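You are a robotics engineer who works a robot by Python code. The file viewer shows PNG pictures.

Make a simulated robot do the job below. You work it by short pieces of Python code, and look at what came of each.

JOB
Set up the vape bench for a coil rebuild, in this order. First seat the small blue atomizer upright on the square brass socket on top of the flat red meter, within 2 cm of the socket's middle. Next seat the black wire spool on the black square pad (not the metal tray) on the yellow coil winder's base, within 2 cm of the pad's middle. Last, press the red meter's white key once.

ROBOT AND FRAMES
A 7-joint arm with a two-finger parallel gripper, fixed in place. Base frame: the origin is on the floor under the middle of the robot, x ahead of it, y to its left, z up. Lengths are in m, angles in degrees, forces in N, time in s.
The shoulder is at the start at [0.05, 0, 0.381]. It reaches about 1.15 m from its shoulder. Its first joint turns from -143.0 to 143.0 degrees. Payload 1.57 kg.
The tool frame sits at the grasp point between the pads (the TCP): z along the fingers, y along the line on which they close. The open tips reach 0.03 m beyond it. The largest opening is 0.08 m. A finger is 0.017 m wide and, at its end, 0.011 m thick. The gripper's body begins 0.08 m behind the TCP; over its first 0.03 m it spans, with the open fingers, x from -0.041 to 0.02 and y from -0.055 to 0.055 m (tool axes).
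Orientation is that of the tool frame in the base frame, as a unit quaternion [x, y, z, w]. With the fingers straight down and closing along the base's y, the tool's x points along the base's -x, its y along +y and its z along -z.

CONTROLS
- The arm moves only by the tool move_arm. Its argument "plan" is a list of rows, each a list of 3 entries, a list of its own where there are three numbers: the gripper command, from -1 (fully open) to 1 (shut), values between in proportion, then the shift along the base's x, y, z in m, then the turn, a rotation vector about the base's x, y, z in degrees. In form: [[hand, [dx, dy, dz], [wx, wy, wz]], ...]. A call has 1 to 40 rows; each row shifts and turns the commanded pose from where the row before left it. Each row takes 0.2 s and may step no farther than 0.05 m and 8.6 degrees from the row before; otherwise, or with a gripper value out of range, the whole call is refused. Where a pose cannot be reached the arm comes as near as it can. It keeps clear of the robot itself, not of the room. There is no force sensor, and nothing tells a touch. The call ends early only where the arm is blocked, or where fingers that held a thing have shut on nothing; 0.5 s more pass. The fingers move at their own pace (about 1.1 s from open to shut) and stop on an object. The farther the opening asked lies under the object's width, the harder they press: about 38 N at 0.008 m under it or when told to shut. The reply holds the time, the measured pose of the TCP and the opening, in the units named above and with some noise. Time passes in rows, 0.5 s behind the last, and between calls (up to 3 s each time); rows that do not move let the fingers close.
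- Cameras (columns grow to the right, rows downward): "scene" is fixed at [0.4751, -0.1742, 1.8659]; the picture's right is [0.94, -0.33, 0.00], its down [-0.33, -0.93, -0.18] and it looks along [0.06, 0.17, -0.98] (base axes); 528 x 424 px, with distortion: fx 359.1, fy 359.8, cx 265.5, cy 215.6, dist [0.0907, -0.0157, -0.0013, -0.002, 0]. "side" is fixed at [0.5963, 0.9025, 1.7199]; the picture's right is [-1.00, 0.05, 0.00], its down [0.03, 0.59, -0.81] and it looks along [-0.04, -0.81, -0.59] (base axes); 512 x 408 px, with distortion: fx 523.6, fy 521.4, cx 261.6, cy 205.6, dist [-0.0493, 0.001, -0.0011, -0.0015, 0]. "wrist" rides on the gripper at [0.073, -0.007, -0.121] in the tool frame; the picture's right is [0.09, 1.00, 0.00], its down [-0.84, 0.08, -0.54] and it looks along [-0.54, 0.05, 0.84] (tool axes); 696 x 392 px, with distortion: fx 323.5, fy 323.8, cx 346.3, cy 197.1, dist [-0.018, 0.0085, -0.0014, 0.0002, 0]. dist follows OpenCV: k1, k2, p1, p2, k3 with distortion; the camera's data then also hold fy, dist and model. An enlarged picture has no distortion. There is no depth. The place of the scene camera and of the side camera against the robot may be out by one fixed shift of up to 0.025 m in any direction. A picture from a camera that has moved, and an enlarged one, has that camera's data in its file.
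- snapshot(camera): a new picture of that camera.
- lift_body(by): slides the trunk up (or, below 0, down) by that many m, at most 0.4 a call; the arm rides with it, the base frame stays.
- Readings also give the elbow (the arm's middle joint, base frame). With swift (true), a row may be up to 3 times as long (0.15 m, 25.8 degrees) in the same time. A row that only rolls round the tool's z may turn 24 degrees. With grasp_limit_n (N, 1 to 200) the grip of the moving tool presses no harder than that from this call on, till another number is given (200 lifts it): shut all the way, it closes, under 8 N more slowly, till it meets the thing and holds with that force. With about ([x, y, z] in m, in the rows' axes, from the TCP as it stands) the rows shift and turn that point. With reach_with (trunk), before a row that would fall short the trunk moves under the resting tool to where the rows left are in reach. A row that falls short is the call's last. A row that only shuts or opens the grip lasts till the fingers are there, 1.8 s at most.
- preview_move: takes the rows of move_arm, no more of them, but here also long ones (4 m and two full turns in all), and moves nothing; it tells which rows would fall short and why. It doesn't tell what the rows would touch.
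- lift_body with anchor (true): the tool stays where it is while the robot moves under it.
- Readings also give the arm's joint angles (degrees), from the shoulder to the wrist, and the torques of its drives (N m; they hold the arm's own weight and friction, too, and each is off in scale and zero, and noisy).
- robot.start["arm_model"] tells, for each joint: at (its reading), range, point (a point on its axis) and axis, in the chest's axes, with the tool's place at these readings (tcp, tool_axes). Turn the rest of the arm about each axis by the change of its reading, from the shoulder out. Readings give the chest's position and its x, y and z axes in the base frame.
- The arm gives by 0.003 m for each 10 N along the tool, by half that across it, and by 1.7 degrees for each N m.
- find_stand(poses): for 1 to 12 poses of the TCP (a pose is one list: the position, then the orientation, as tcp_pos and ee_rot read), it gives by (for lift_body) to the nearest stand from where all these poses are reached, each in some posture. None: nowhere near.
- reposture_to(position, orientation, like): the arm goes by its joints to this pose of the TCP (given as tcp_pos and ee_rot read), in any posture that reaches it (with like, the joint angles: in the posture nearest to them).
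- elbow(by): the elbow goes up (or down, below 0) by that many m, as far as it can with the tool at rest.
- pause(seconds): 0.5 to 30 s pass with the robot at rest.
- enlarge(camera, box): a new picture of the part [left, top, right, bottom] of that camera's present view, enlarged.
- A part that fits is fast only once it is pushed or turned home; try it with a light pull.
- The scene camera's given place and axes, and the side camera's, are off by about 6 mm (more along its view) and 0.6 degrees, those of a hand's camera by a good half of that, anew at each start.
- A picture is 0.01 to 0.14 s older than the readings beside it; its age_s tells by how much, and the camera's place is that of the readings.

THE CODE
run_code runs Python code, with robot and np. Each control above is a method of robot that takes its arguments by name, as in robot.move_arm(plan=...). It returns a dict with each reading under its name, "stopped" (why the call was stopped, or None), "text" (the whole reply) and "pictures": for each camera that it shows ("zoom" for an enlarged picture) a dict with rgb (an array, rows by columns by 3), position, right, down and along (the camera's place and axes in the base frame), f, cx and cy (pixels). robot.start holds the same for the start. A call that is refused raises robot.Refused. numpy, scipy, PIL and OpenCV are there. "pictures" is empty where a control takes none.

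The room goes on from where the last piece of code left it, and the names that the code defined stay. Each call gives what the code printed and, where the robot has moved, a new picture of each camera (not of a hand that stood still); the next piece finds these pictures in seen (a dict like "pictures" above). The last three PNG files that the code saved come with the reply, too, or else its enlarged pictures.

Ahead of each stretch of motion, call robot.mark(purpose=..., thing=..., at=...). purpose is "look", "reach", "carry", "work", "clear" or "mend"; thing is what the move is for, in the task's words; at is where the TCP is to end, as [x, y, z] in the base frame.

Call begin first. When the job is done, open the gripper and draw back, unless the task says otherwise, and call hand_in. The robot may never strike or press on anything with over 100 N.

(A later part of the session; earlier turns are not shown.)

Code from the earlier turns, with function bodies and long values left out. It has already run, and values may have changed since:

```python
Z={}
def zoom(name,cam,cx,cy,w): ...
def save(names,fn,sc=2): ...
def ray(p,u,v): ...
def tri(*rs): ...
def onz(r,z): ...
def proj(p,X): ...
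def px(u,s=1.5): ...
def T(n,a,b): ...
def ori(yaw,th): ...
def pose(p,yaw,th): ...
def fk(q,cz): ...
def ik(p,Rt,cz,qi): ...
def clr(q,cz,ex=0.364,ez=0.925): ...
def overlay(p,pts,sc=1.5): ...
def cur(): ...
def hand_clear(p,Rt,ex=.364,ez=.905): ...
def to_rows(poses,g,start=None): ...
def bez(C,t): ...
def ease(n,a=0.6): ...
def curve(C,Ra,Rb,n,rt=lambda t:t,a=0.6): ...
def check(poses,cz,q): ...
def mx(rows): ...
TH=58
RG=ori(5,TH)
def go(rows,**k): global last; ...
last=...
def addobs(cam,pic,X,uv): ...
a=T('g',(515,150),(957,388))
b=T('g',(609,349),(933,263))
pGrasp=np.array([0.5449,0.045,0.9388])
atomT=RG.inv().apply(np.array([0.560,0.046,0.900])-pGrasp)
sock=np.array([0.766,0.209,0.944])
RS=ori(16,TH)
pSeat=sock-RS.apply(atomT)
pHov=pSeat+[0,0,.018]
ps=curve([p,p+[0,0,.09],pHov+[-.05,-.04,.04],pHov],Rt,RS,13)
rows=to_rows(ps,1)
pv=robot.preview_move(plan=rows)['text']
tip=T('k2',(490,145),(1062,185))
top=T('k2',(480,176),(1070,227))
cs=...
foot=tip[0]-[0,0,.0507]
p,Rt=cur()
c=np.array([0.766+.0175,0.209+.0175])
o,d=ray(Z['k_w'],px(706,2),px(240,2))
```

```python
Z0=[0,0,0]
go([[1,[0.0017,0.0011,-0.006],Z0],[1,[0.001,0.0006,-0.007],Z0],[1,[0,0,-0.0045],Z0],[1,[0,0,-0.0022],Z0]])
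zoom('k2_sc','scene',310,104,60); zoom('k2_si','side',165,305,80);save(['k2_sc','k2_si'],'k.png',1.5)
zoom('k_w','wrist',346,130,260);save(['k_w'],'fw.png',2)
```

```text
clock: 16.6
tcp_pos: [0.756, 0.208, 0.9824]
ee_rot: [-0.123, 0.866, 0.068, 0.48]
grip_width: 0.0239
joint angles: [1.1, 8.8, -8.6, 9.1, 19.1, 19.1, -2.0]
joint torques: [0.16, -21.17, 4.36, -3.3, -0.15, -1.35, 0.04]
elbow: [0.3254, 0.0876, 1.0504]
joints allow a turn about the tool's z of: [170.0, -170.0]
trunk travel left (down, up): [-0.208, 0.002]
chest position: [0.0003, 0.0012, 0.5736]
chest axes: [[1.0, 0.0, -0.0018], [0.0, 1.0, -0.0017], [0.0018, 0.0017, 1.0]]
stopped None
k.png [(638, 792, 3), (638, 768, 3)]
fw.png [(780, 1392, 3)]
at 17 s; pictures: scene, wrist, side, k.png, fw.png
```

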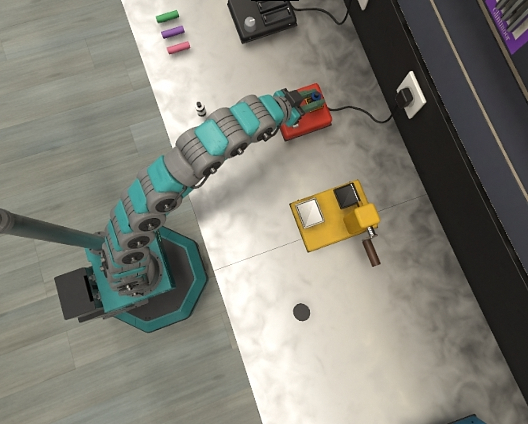

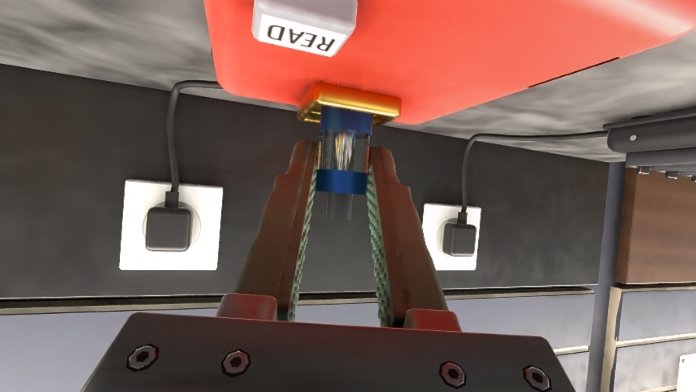

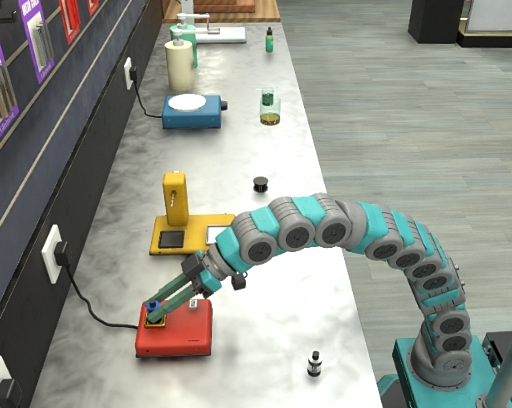

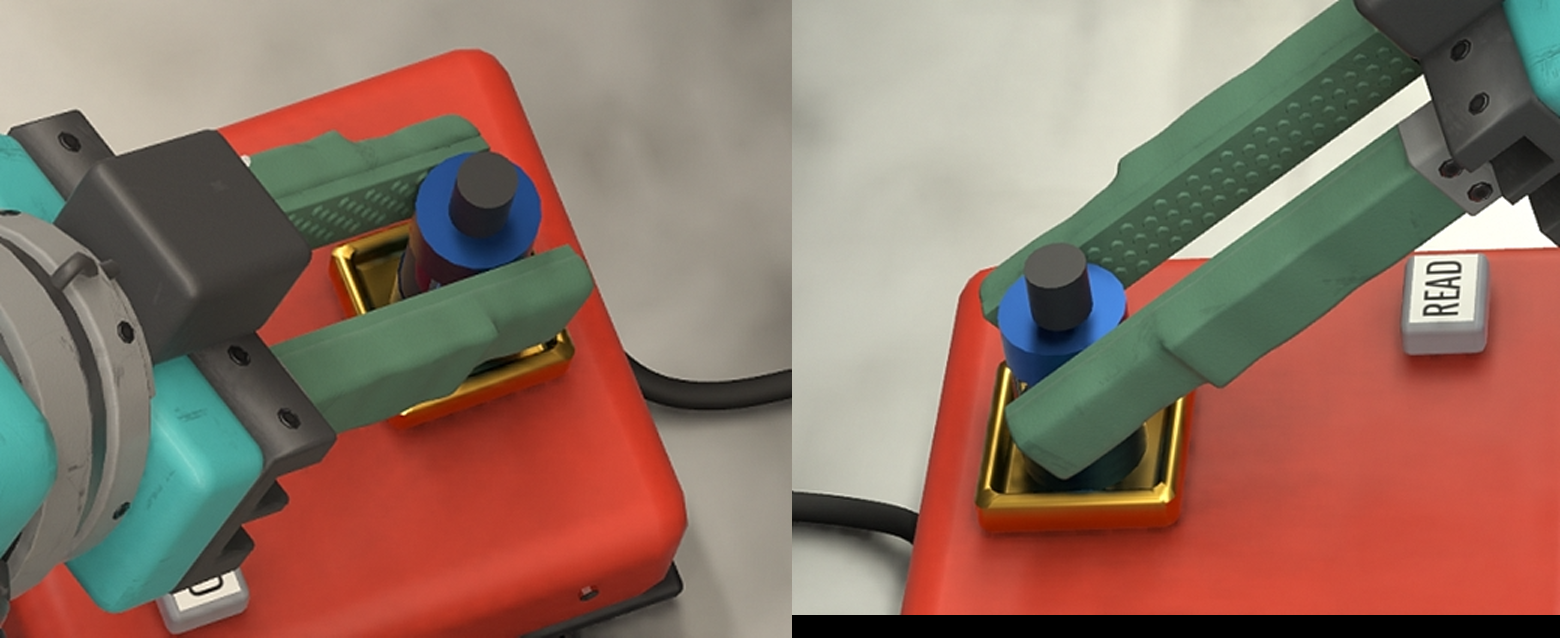

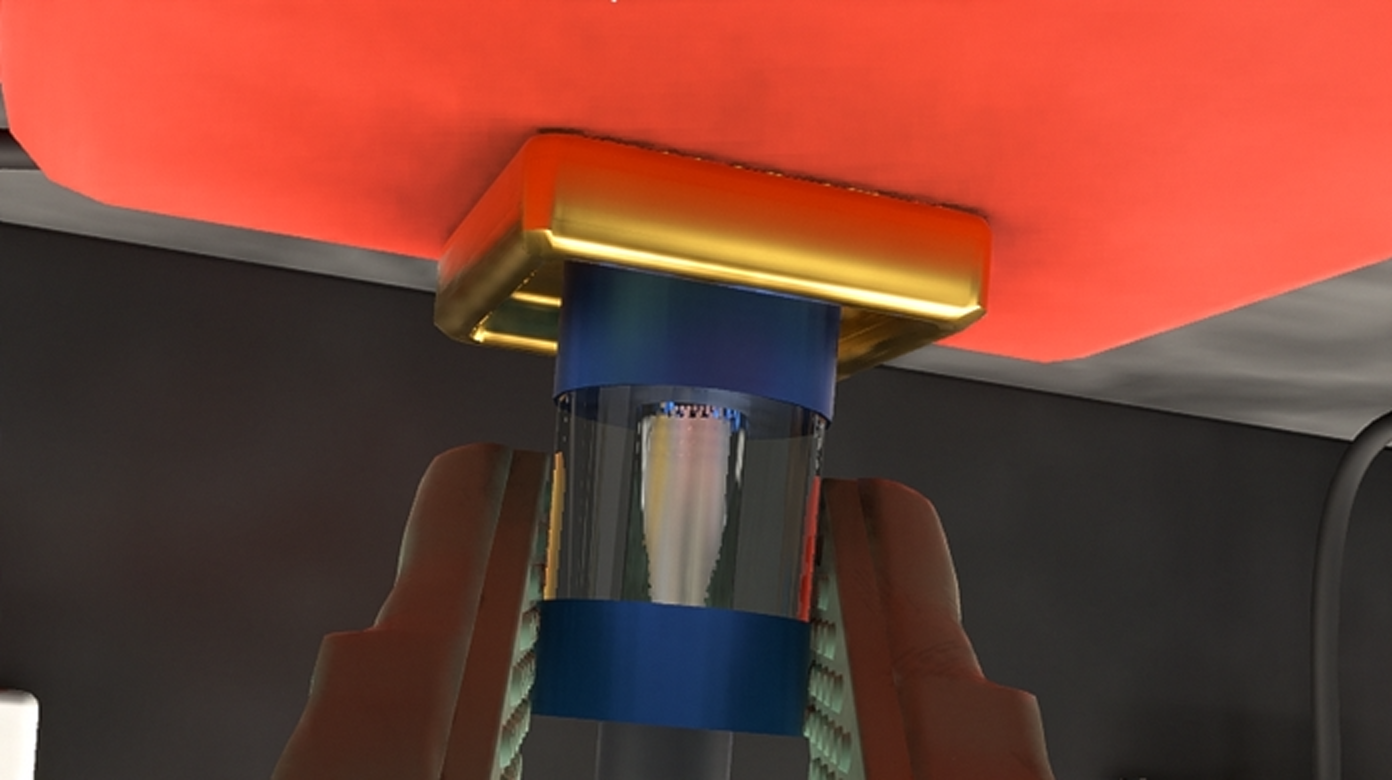

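```python
tip=T('k2',(486,181),(1056,266));print(tip,'foot-rim',tip[0]-[0,0,.0507]-np.mean(cs,0))
spool=np.array([0.544,-0.291,0.900]);RSp=ori(-20,55)
pG2=spool+[0,0,.023]-RSp.apply([0,0,.018]);pPre2=pG2-RSp.apply([0,0,.06])
p,Rt=cur();ax=RS.apply([0,0,-1]);
p1=p+ax*0.045
back=[(p+ax*d,RS) for d in(0.008,0.023,0.045)]
rowsA=[[-0.2,Z0,Z0]]+to_rows(back,-0.2)
ps=curve([p1,p1+[-.09,-.026,.012],pPre2+[0.0,.10,.04],pPre2],RS,RSp,15,a=0.45)
rowsB=to_rows(ps,np.linspace(-0.2,-0.7,15),(p1,RS));print(mx(rowsB))
print(np.array([a+b.apply([0,0,.03]) for a,b in ps]))
pv=robot.preview_move(plan=rowsA+rowsB)['text'];print(pv)
dz=(tip[0]-[0,0,.0507]-np.mean(cs,0))[2]
if 'every row' in pv and dz<-0.003:
    robot.mark(purpose='clear',thing='small blue atomizer',at=[float(v) for v in p1])
    go(rowsA)
    if last['stopped'] is None:
        robot.mark(purpose='reach',thing='black wire spool',at=[float(v) for v in pG2])
        go(rowsB)
    zoom('k2_sc','scene',310,104,60); zoom('k2_si','side',165,305,80);save(['k2_sc','k2_si'],'k.png',1.5)
    zoom('g_sc','scene',282,311,80); zoom('g_si','side',285,176,86);save(['g_sc','g_si'],'f.png',1.5)
    zoom('g_w','wrist',346,125,260);save(['g_w'],'fw.png',2)
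```

```text
(array([0.7597, 0.226 , 1.0193]), [0.0047, 0.0047]) foot-rim [ 0.0004  0.0008 -0.0044]
(np.float64(0.04401027318084838), np.float64(2.9474456900548853))
[[ 0.7237  0.1936  0.9925]
 [ 0.7025  0.1741  0.994 ]
 [ 0.681   0.1479  0.9947]
 [ 0.6596  0.1166  0.9947]
 [ 0.6385  0.0813  0.994 ]
 [ 0.618   0.0432  0.9927]
 [ 0.5983  0.003   0.9907]
 [ 0.5798 -0.0381  0.988 ]
 [ 0.5626 -0.0794  0.9847]
 [ 0.5471 -0.1198  0.9807]
 [ 0.5337 -0.1586  0.976 ]
 [ 0.5226 -0.1947  0.9706]
 [ 0.5143 -0.2273  0.9645]
 [ 0.509  -0.2553  0.9578]
 [ 0.5071 -0.2776  0.9505]]
every row is in reach
clock: 19.0
tcp_pos: [0.7187, 0.1985, 1.0057]
ee_rot: [-0.123, 0.866, 0.068, 0.48]
grip_width: 0.0477
joint angles: [0.2, 6.7, -7.9, 10.4, 19.8, 19.4, -3.4]
joint torques: [0.18, -18.15, 3.98, -2.65, -0.1, -0.79, 0.05]
elbow: [0.2867, 0.0831, 1.0688]
joints allow a turn about the tool's z of: [170.0, -170.0]
trunk travel left (down, up): [-0.208, 0.002]
chest position: [0.0, 0.0011, 0.5736]
chest axes: [[1.0, 0.0, -0.0015], [0.0, 1.0, -0.0017], [0.0015, 0.0017, 1.0]]
stopped None
clock: 23.1
tcp_pos: [0.484, -0.2714, 0.9674]
ee_rot: [0.157, 0.873, -0.08, 0.455]
grip_width: 0.0671
joint angles: [30.0, -3.3, 6.5, 22.1, -1.6, 15.8, -13.5]
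joint torques: [-0.46, -9.98, -2.84, -3.45, 0.28, -0.83, 0.08]
elbow: [0.0769, -0.0855, 1.093]
joints allow a turn about the tool's z of: [220.0, -190.0]
trunk travel left (down, up): [-0.208, 0.002]
chest position: [0.0003, -0.0001, 0.5727]
chest axes: [[1.0, 0.0, 0.0], [0.0, 1.0, -0.0003], [0.0, 0.0003, 1.0]]
stopped None
k.png [(638, 792, 3), (638, 768, 3)]
f.png [(638, 792, 3), (638, 768, 3)]
fw.png [(780, 1392, 3)]
at 23 s; pictures: scene, wrist, side, k.png, f.png, fw.png
```

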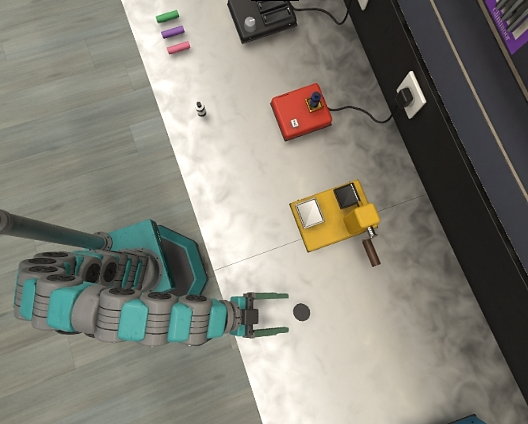

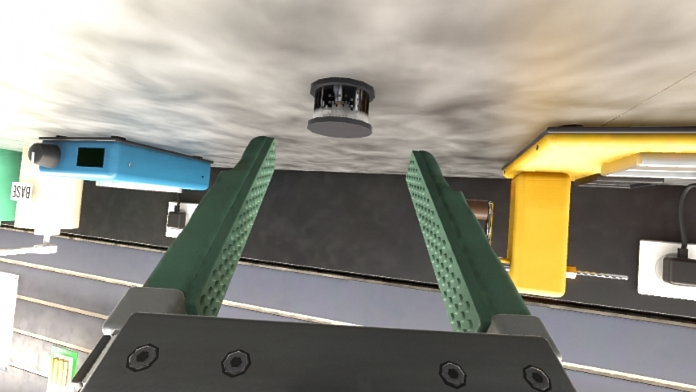

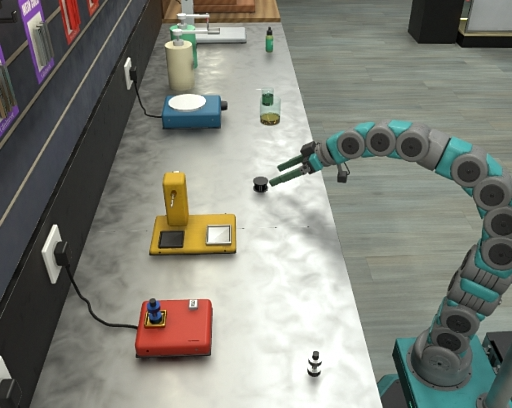

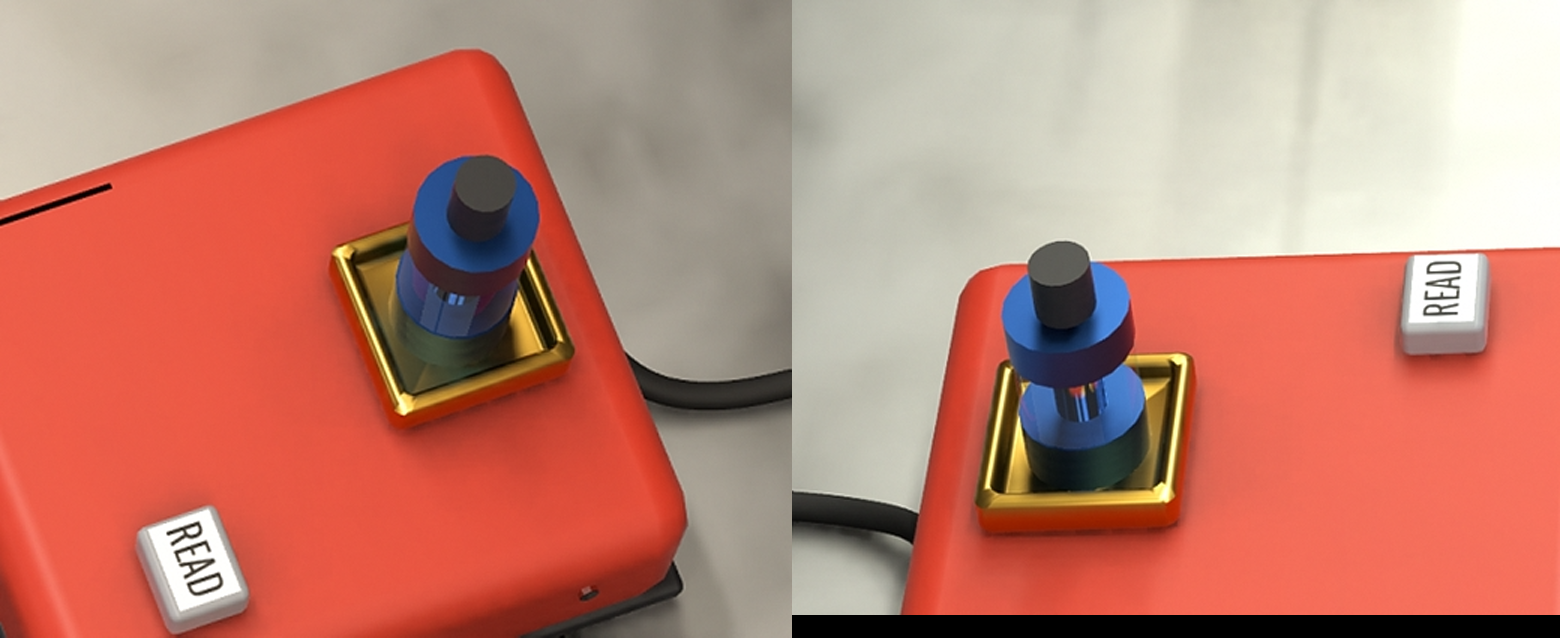

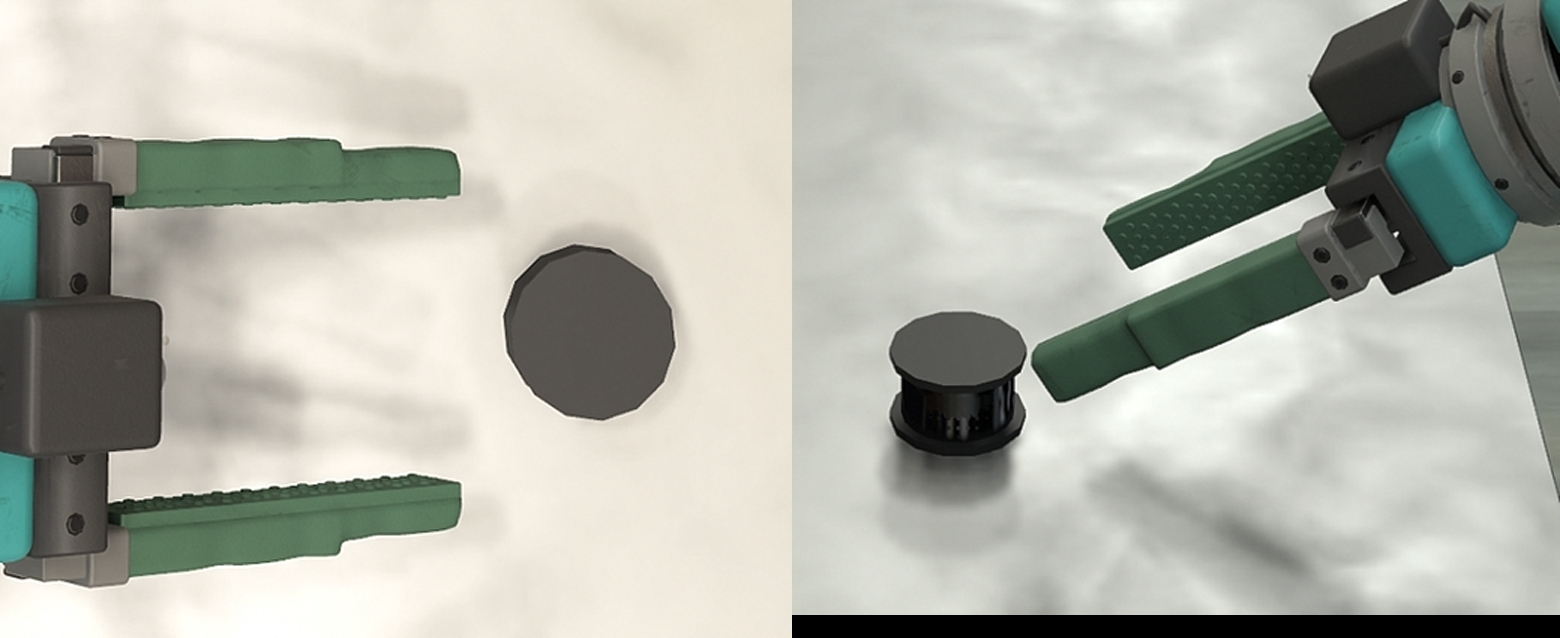

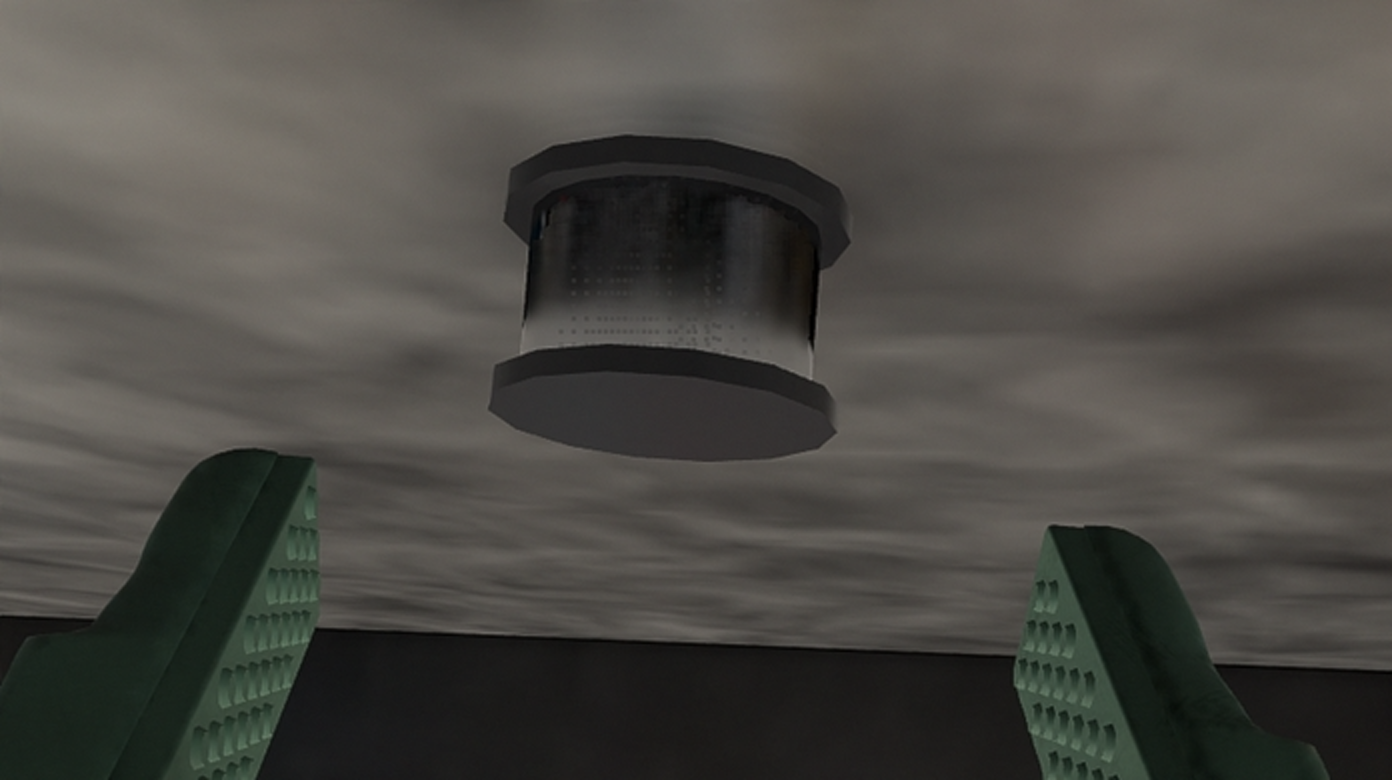

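```python
p,Rt=cur()
a=T('g',(460,194),(1036,346));b=T('g',(461,483),(1104,229));print(a,b,np.linalg.norm(a[0]-b[0]))
off2=(a[0]+b[0])/2-(p+Rt.apply([-.0075,0,.03]));print('off',off2)
st=T('g',(593,334),(958,349));print(st,st[0]-off2)
o,d=ray(Z['g_w'],px(662,2),px(420,2));dist=0.0412*Z['g_w']['f']*2/349;X=o+d*dist/(d@Z['g_w']['along']);print('wrist top',X)
o,d=ray(Z['g_w'],px(680,2),px(204,2));print('wrist bottom',o+d*(X[0]-o[0])/d[0])
print(p+Rt.apply([0.073,-0.007,-0.121]),Z['g_w']['position'])
```

```text
(array([ 0.5191, -0.2271,  0.9806]), [0.0041, 0.0041]) (array([ 0.4955, -0.2904,  0.9807]), [0.0035, 0.0035]) 0.0675563468520908
off [-0.0038  0.0226  0.0243]
(array([ 0.5398, -0.2718,  0.951 ]), [0.004, 0.004]) [ 0.5436 -0.2944  0.9267]
wrist top [ 0.5395 -0.2958  0.9272]
wrist bottom [ 0.5395 -0.2955  0.9012]
[ 0.3493 -0.2291  0.9769] [ 0.3494 -0.2289  0.9768]
at 23 s; pictures: none, as the robot has not moved
```

```python
spool=np.array([0.5432,-0.2945,0.900])
pG2=spool+[0,0,.0235]-RSp.apply([0,0,.0175])
robot.mark(purpose='reach',thing='black wire spool',at=[float(v) for v in pG2])
rows=to_rows(curve([p,pG2],Rt,RSp,5),[-.7,-.65,-.6,-.55,-.5])+[[1,Z0,Z0]]
go(rows,grasp_limit_n=15)
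zoom('g_sc','scene',290,311,80); zoom('g_si','side',280,180,86);save(['g_sc','g_si'],'f.png',1.5)
zoom('g_w','wrist',346,150,260);save(['g_w'],'fw.png',2)
```

```text
clock: 25.8
tcp_pos: [0.5289, -0.2903, 0.9316]
ee_rot: [0.154, 0.874, -0.082, 0.454]
grip_width: 0.0407
joint angles: [29.0, -1.3, 6.6, 22.3, -1.8, 13.5, -14.1]
joint torques: [-0.19, -13.56, -2.79, -3.52, 0.13, -0.96, 0.04]
elbow: [0.1177, -0.1062, 1.0826]
joints allow a turn about the tool's z of: [220.0, -190.0]
trunk travel left (down, up): [-0.208, 0.002]
chest position: [0.0005, -0.0003, 0.5727]
chest axes: [[1.0, 0.0, -0.0003], [0.0, 1.0, -0.0001], [0.0003, 0.0001, 1.0]]
stopped None
f.png [(638, 792, 3), (638, 768, 3)]
fw.png [(780, 1392, 3)]
at 26 s; pictures: scene, wrist, side, f.png, fw.png
```

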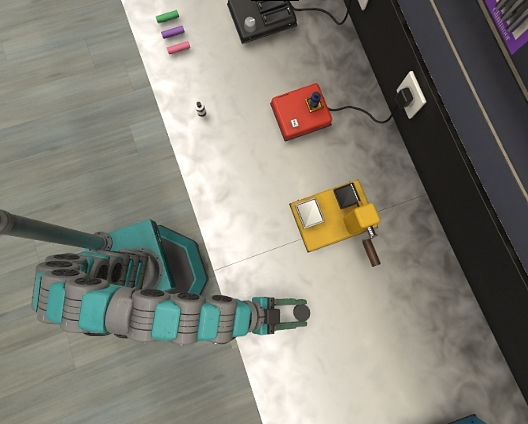

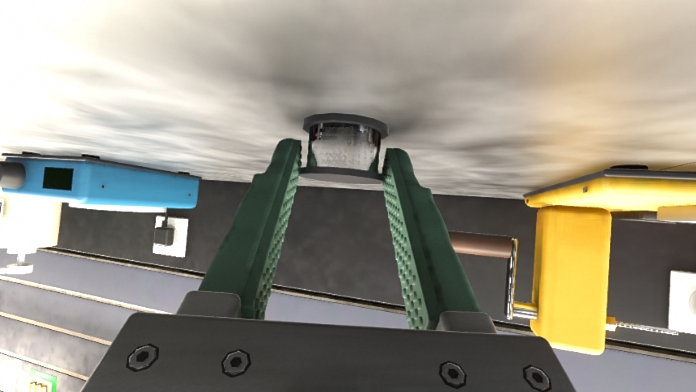

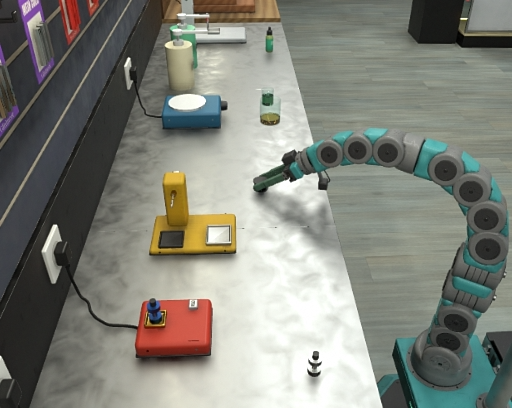

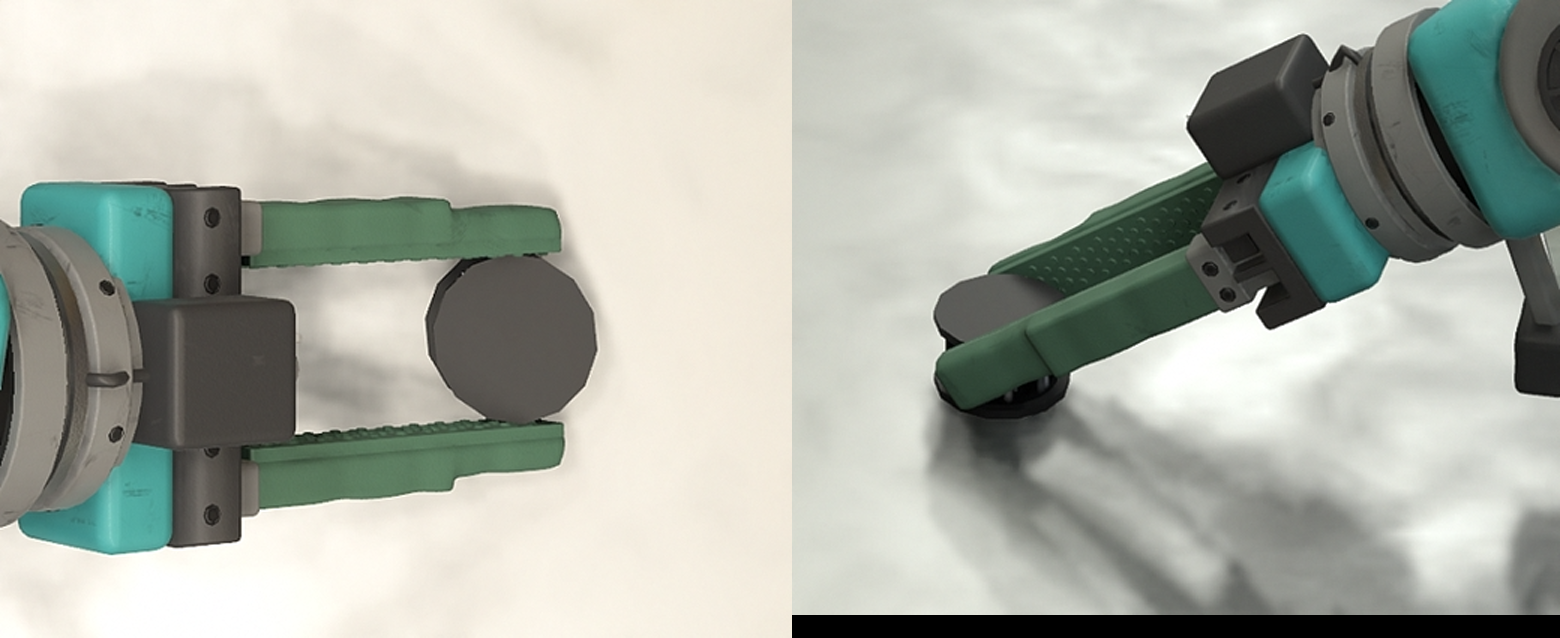

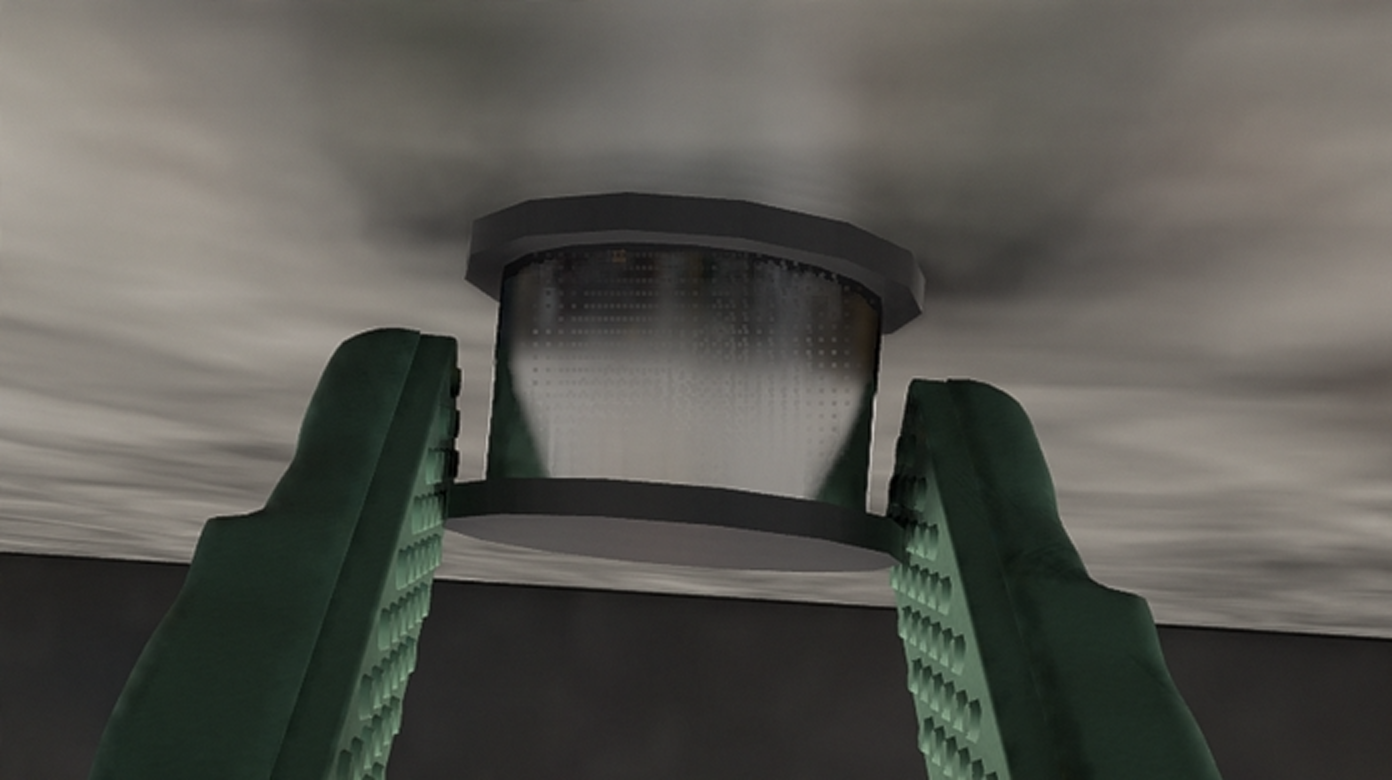

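```python
p,Rt=cur()
spT=RSp.inv().apply(np.array([0.5432,-0.2955,0.900])-np.array([0.5291,-0.2903,0.932]));print(spT)
pad=np.array([0.763,-0.0535,0.923]);RP=ori(-3,55)
pSeat2=pad-RP.apply(spT);pHov2=pSeat2+[0,0,.018]
ps=curve([p,p+[0,0.005,.08],[0.55,-0.07,0.995],[0.66,-0.04,1.0],pHov2],Rt,RP,15)
print(np.array([np.r_[a+b.apply(spT),a+b.apply([0,-.034,.03])] for a,b in ps]))
rows=to_rows(ps,1);print(mx(rows))
pv=robot.preview_move(plan=rows)['text'];print(pv)
if 'every row' in pv:
    robot.mark(purpose='carry',thing='black wire spool',at=[float(v) for v in pSeat2])
    go(rows)
    zoom('p2_sc','scene',344,200,70); zoom('p2_si','side',182,222,90);save(['p2_sc','p2_si'],'k.png',1.5)
    zoom('k_w','wrist',346,130,300);save(['k_w'],'fw.png',2)
```

```text
[ 0.0176 -0.0001  0.0307]
[[ 0.5432 -0.2923  0.9125  0.5409 -0.3274  0.9274]
 [ 0.5448 -0.2809  0.9274  0.543  -0.316   0.9423]
 [ 0.5482 -0.2612  0.94    0.5471 -0.2964  0.9549]
 [ 0.554  -0.2361  0.9493  0.5536 -0.2713  0.9642]
 [ 0.5624 -0.2076  0.9559  0.5628 -0.2428  0.9707]
 [ 0.5739 -0.1774  0.9601  0.5751 -0.2126  0.975 ]
 [ 0.5888 -0.1472  0.9625  0.5909 -0.1823  0.9773]
 [ 0.6075 -0.1186  0.9632  0.6105 -0.1537  0.9781]
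 [ 0.6301 -0.0935  0.9625  0.634  -0.1285  0.9773]
 [ 0.6557 -0.0738  0.9605  0.6605 -0.1087  0.9753]
 [ 0.6828 -0.0607  0.9574  0.6884 -0.0955  0.9722]
 [ 0.7089 -0.0539  0.9535  0.7152 -0.0886  0.9683]
 [ 0.7318 -0.0518  0.949   0.7388 -0.0863  0.9638]
 [ 0.7502 -0.0522  0.9446  0.7576 -0.0867  0.9594]
 [ 0.763  -0.0535  0.941   0.7708 -0.0879  0.9558]]
(np.float64(0.033824431625573345), np.float64(1.4797673238351965))
every row is in reach
clock: 30.0
tcp_pos: [0.7485, -0.0504, 0.9742]
ee_rot: [0.023, 0.886, -0.01, 0.464]
grip_width: 0.0407
joint angles: [12.5, 7.0, -3.7, 11.8, 11.8, 18.8, -4.6]
joint torques: [-0.13, -21.5, 1.38, -3.7, -0.03, -1.01, 0.04]
elbow: [0.3064, -0.0165, 1.0692]
joints allow a turn about the tool's z of: [180.0, -170.0]
trunk travel left (down, up): [-0.208, 0.002]
chest position: [0.0008, 0.0014, 0.5736]
chest axes: [[1.0, 0.0, -0.0017], [0.0, 1.0, -0.0008], [0.0017, 0.0008, 1.0]]
stopped None
k.png [(638, 792, 3), (638, 768, 3)]
fw.png [(780, 1392, 3)]
at 30 s; pictures: scene, wrist, side, k.png, fw.png
```

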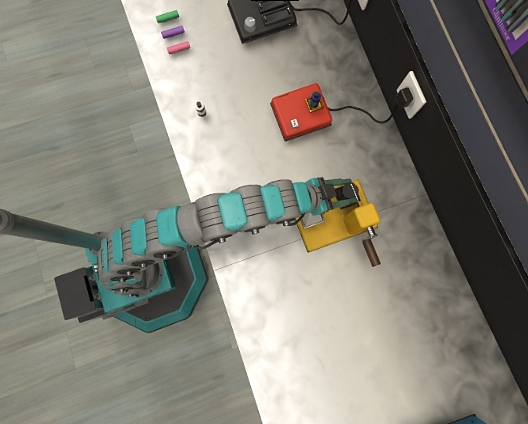

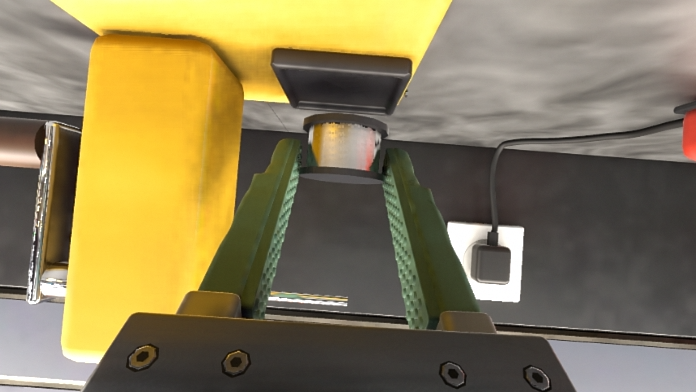

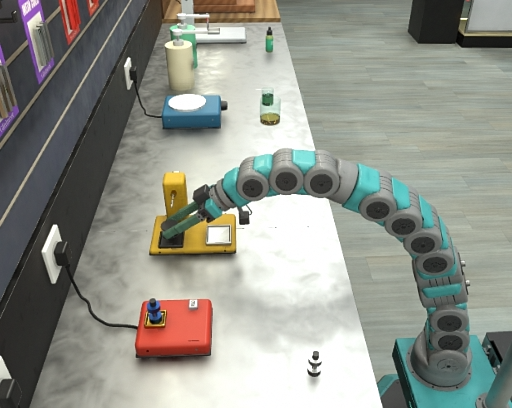

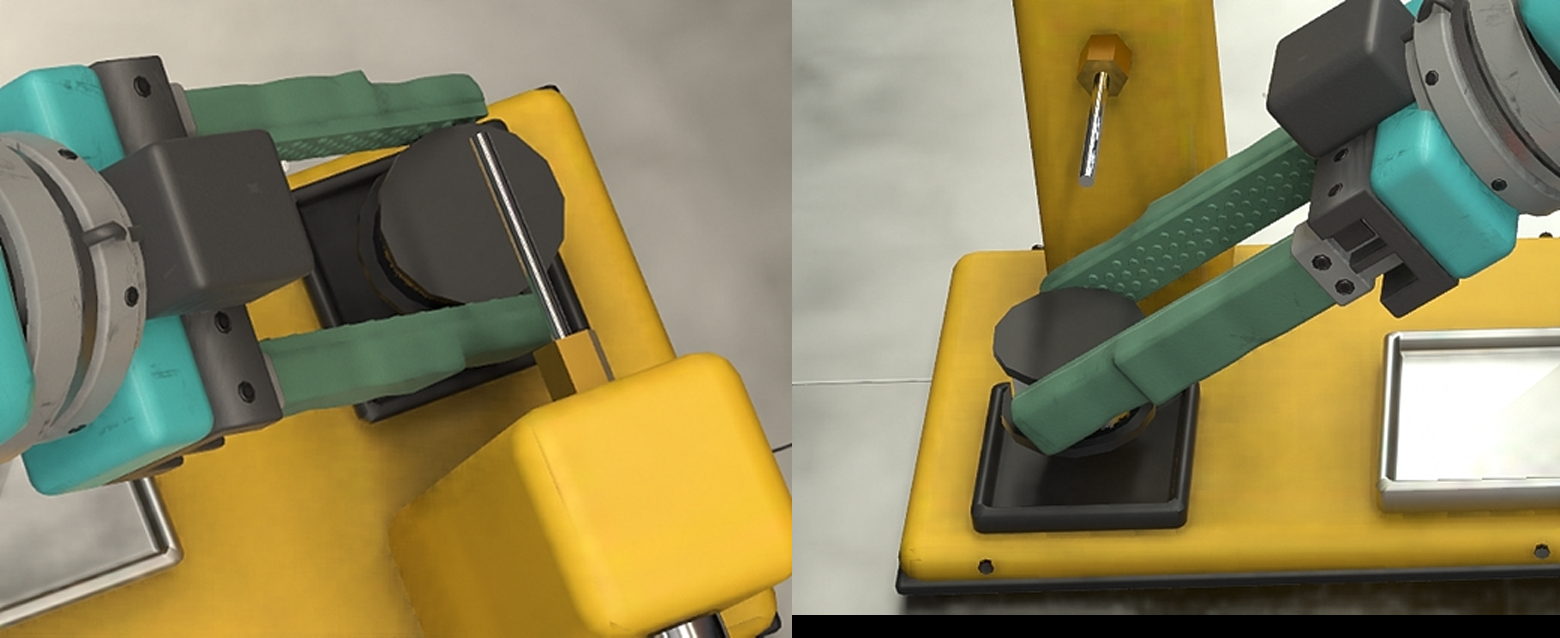

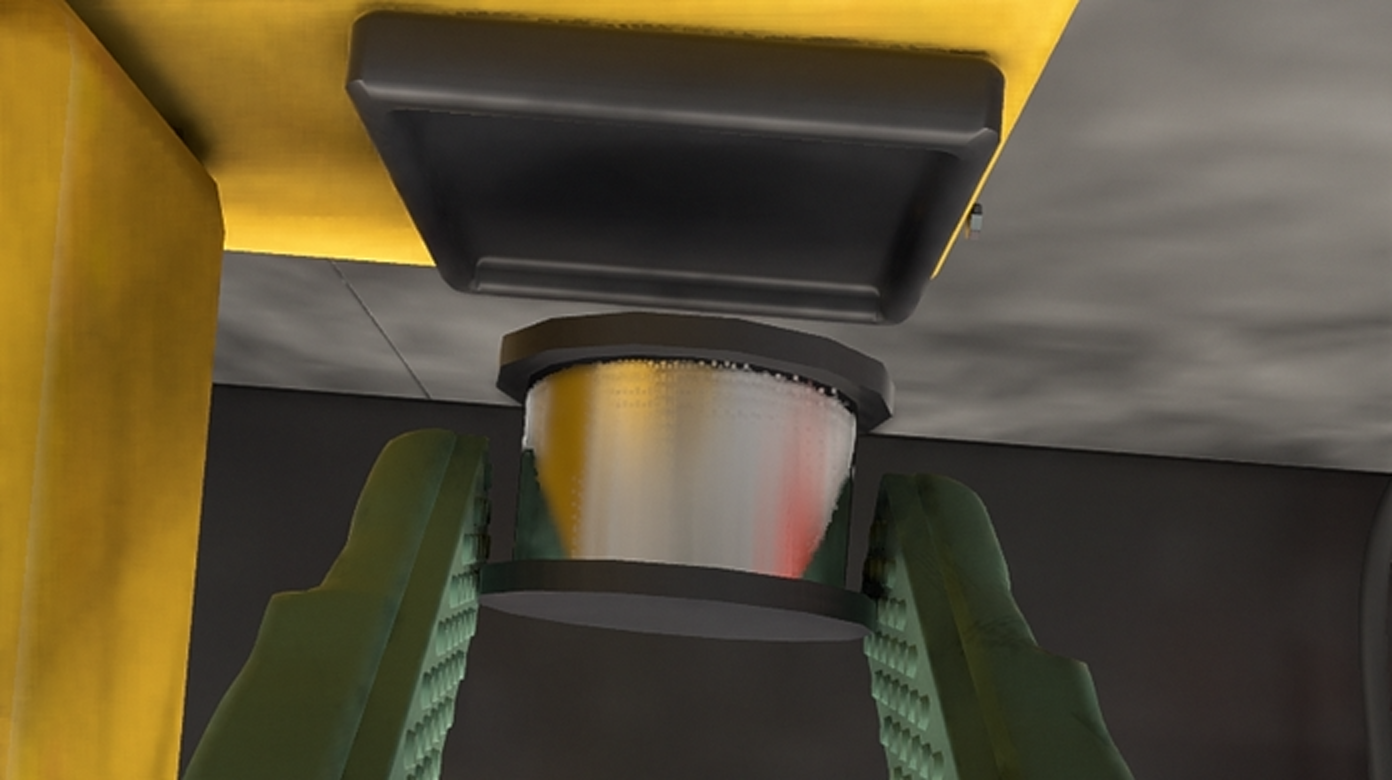

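```python
st=T('p2',(471,214),(1073,337));print(st)
pc=[T('p',a,b)[0] for a,b in [((188,183),(1252,531)),((433,96),(1035,536)),((286,425),(1268,394))]];print(np.array(pc))
padc=(pc[1]+pc[2])/2;padc[2]=np.mean([c[2] for c in pc]);print(padc)
print('foot->rim centre',padc-(st[0]-[0,0,.0265]))
```

```text
(array([ 0.755 , -0.0328,  0.9916]), [0.0045, 0.0045])
[[ 0.7291 -0.0097  0.9515]
 [ 0.7806 -0.0094  0.9522]
 [ 0.7292 -0.0614  0.9516]]
[ 0.7549 -0.0354  0.9518]
foot->rim centre [-0.0001 -0.0026 -0.0133]
at 30 s; pictures: none, as the robot has not moved
```

```python
go([[1,[0,-0.0017,-0.005],Z0],[1,[0,-0.0009,-0.0065],Z0],[1,[0,0,-0.004],Z0],[1,[0,0,-0.002],Z0]])
zoom('p2_sc','scene',344,200,70); zoom('p2_si','side',182,222,90);save(['p2_sc','p2_si'],'k.png',1.5)
zoom('k_w','wrist',346,130,300);save(['k_w'],'fw.png',2)
```

```text
clock: 31.4
tcp_pos: [0.7486, -0.0535, 0.9571]
ee_rot: [0.023, 0.886, -0.01, 0.464]
grip_width: 0.0407
joint angles: [12.0, 6.6, -3.5, 13.2, 12.0, 17.4, -5.6]
joint torques: [-0.61, -21.3, 1.19, -4.3, 0.1, -1.04, 0.02]
elbow: [0.3008, -0.0173, 1.065]
joints allow a turn about the tool's z of: [180.0, -170.0]
trunk travel left (down, up): [-0.208, 0.002]
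chest position: [0.0008, 0.0014, 0.5736]
chest axes: [[1.0, 0.0, -0.0017], [0.0, 1.0, -0.0008], [0.0017, 0.0008, 1.0]]
stopped None
k.png [(638, 792, 3), (638, 768, 3)]
fw.png [(780, 1392, 3)]
at 31 s; pictures: scene, wrist, side, k.png, fw.png
```

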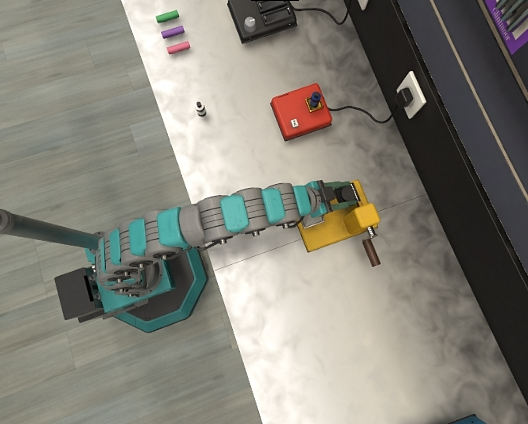

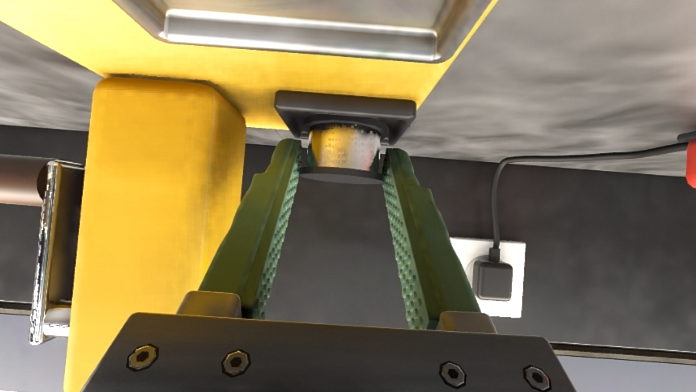

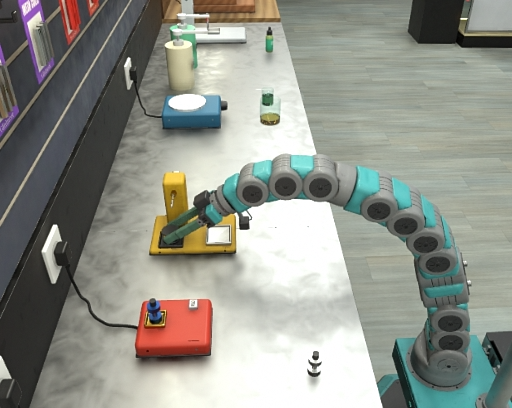

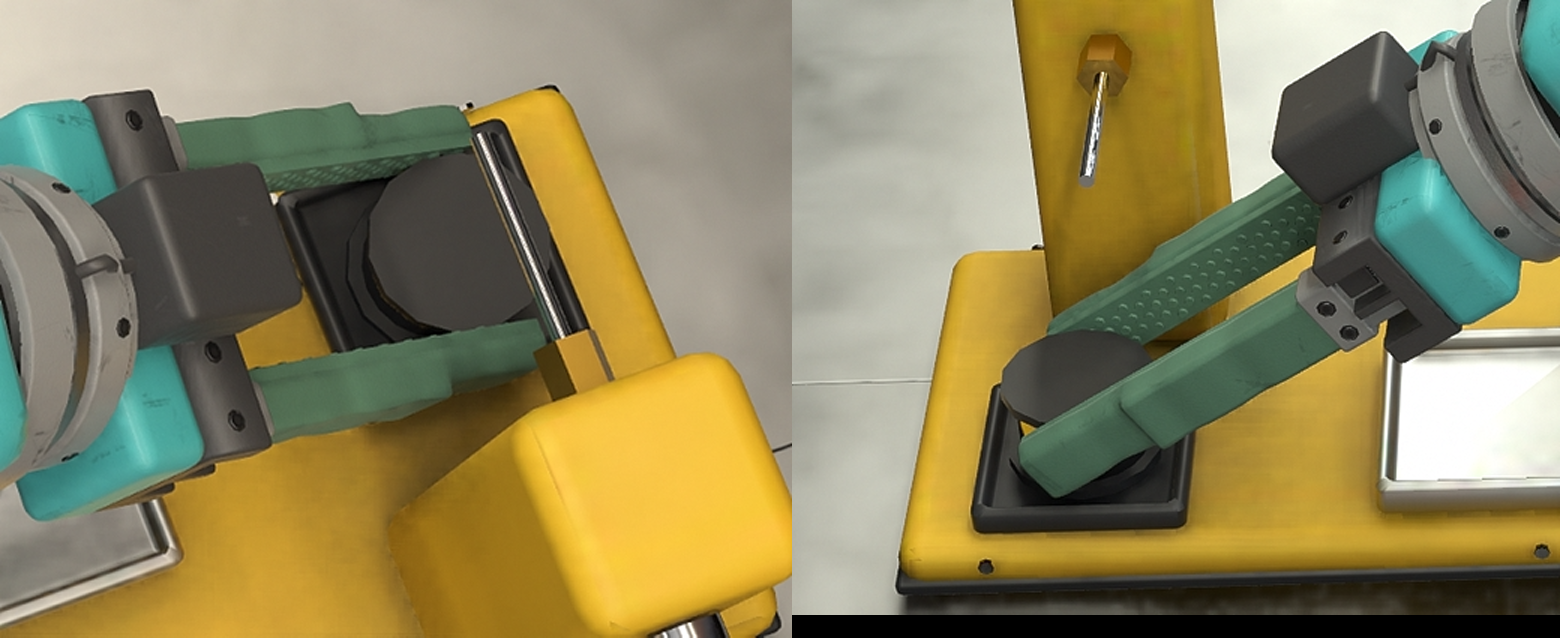

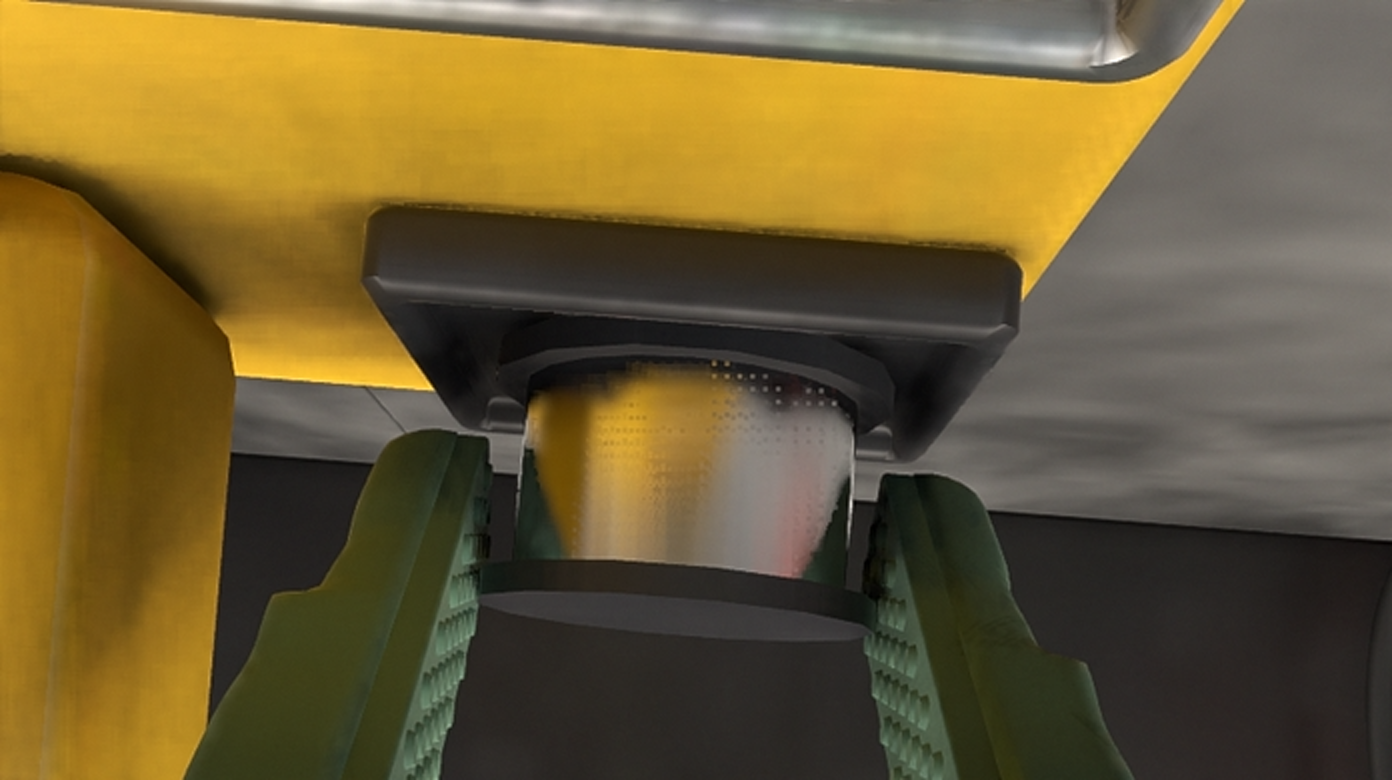

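```python
st=T('p2',(459,242),(1079,379));print(st,'foot-rim',st[0]-[0,0,.0265]-padc)
zoom('k_w2','wrist',346,125,150)
im=(255*(Z['k_w2']['rgb']/255.)**0.5).astype(np.uint8);save([im],'fw.png',2)
zoom('p3_si','side',172,238,44);zoom('p3_sc','scene',346,197,40)
save([(255*(Z[n]['rgb']/255.)**0.5).astype(np.uint8) for n in('p3_sc','p3_si')],'k.png',1.5)
print({k:v for k,v in Z['k_w2'].items() if k!='rgb'})
```

```text
(array([ 0.7552, -0.0353,  0.9754]), [0.0045, 0.0045]) foot-rim [ 0.0003  0.0001 -0.0029]
fw.png [(780, 1392, 3)]
k.png [(638, 792, 3), (638, 768, 3)]
{'position': array([ 0.6069, -0.0536,  0.9649]), 'right': array([-0.0038,  0.9974, -0.0711]), 'down': array([0.034 , 0.0712, 0.9969]), 'along': array([ 0.9995,  0.0013, -0.0343]), 'f': 1498.2, 'cx': 349.3, 'cy': 528.7, 'age_s': 0.03}
at 31 s; pictures: fw.png, k.png
```

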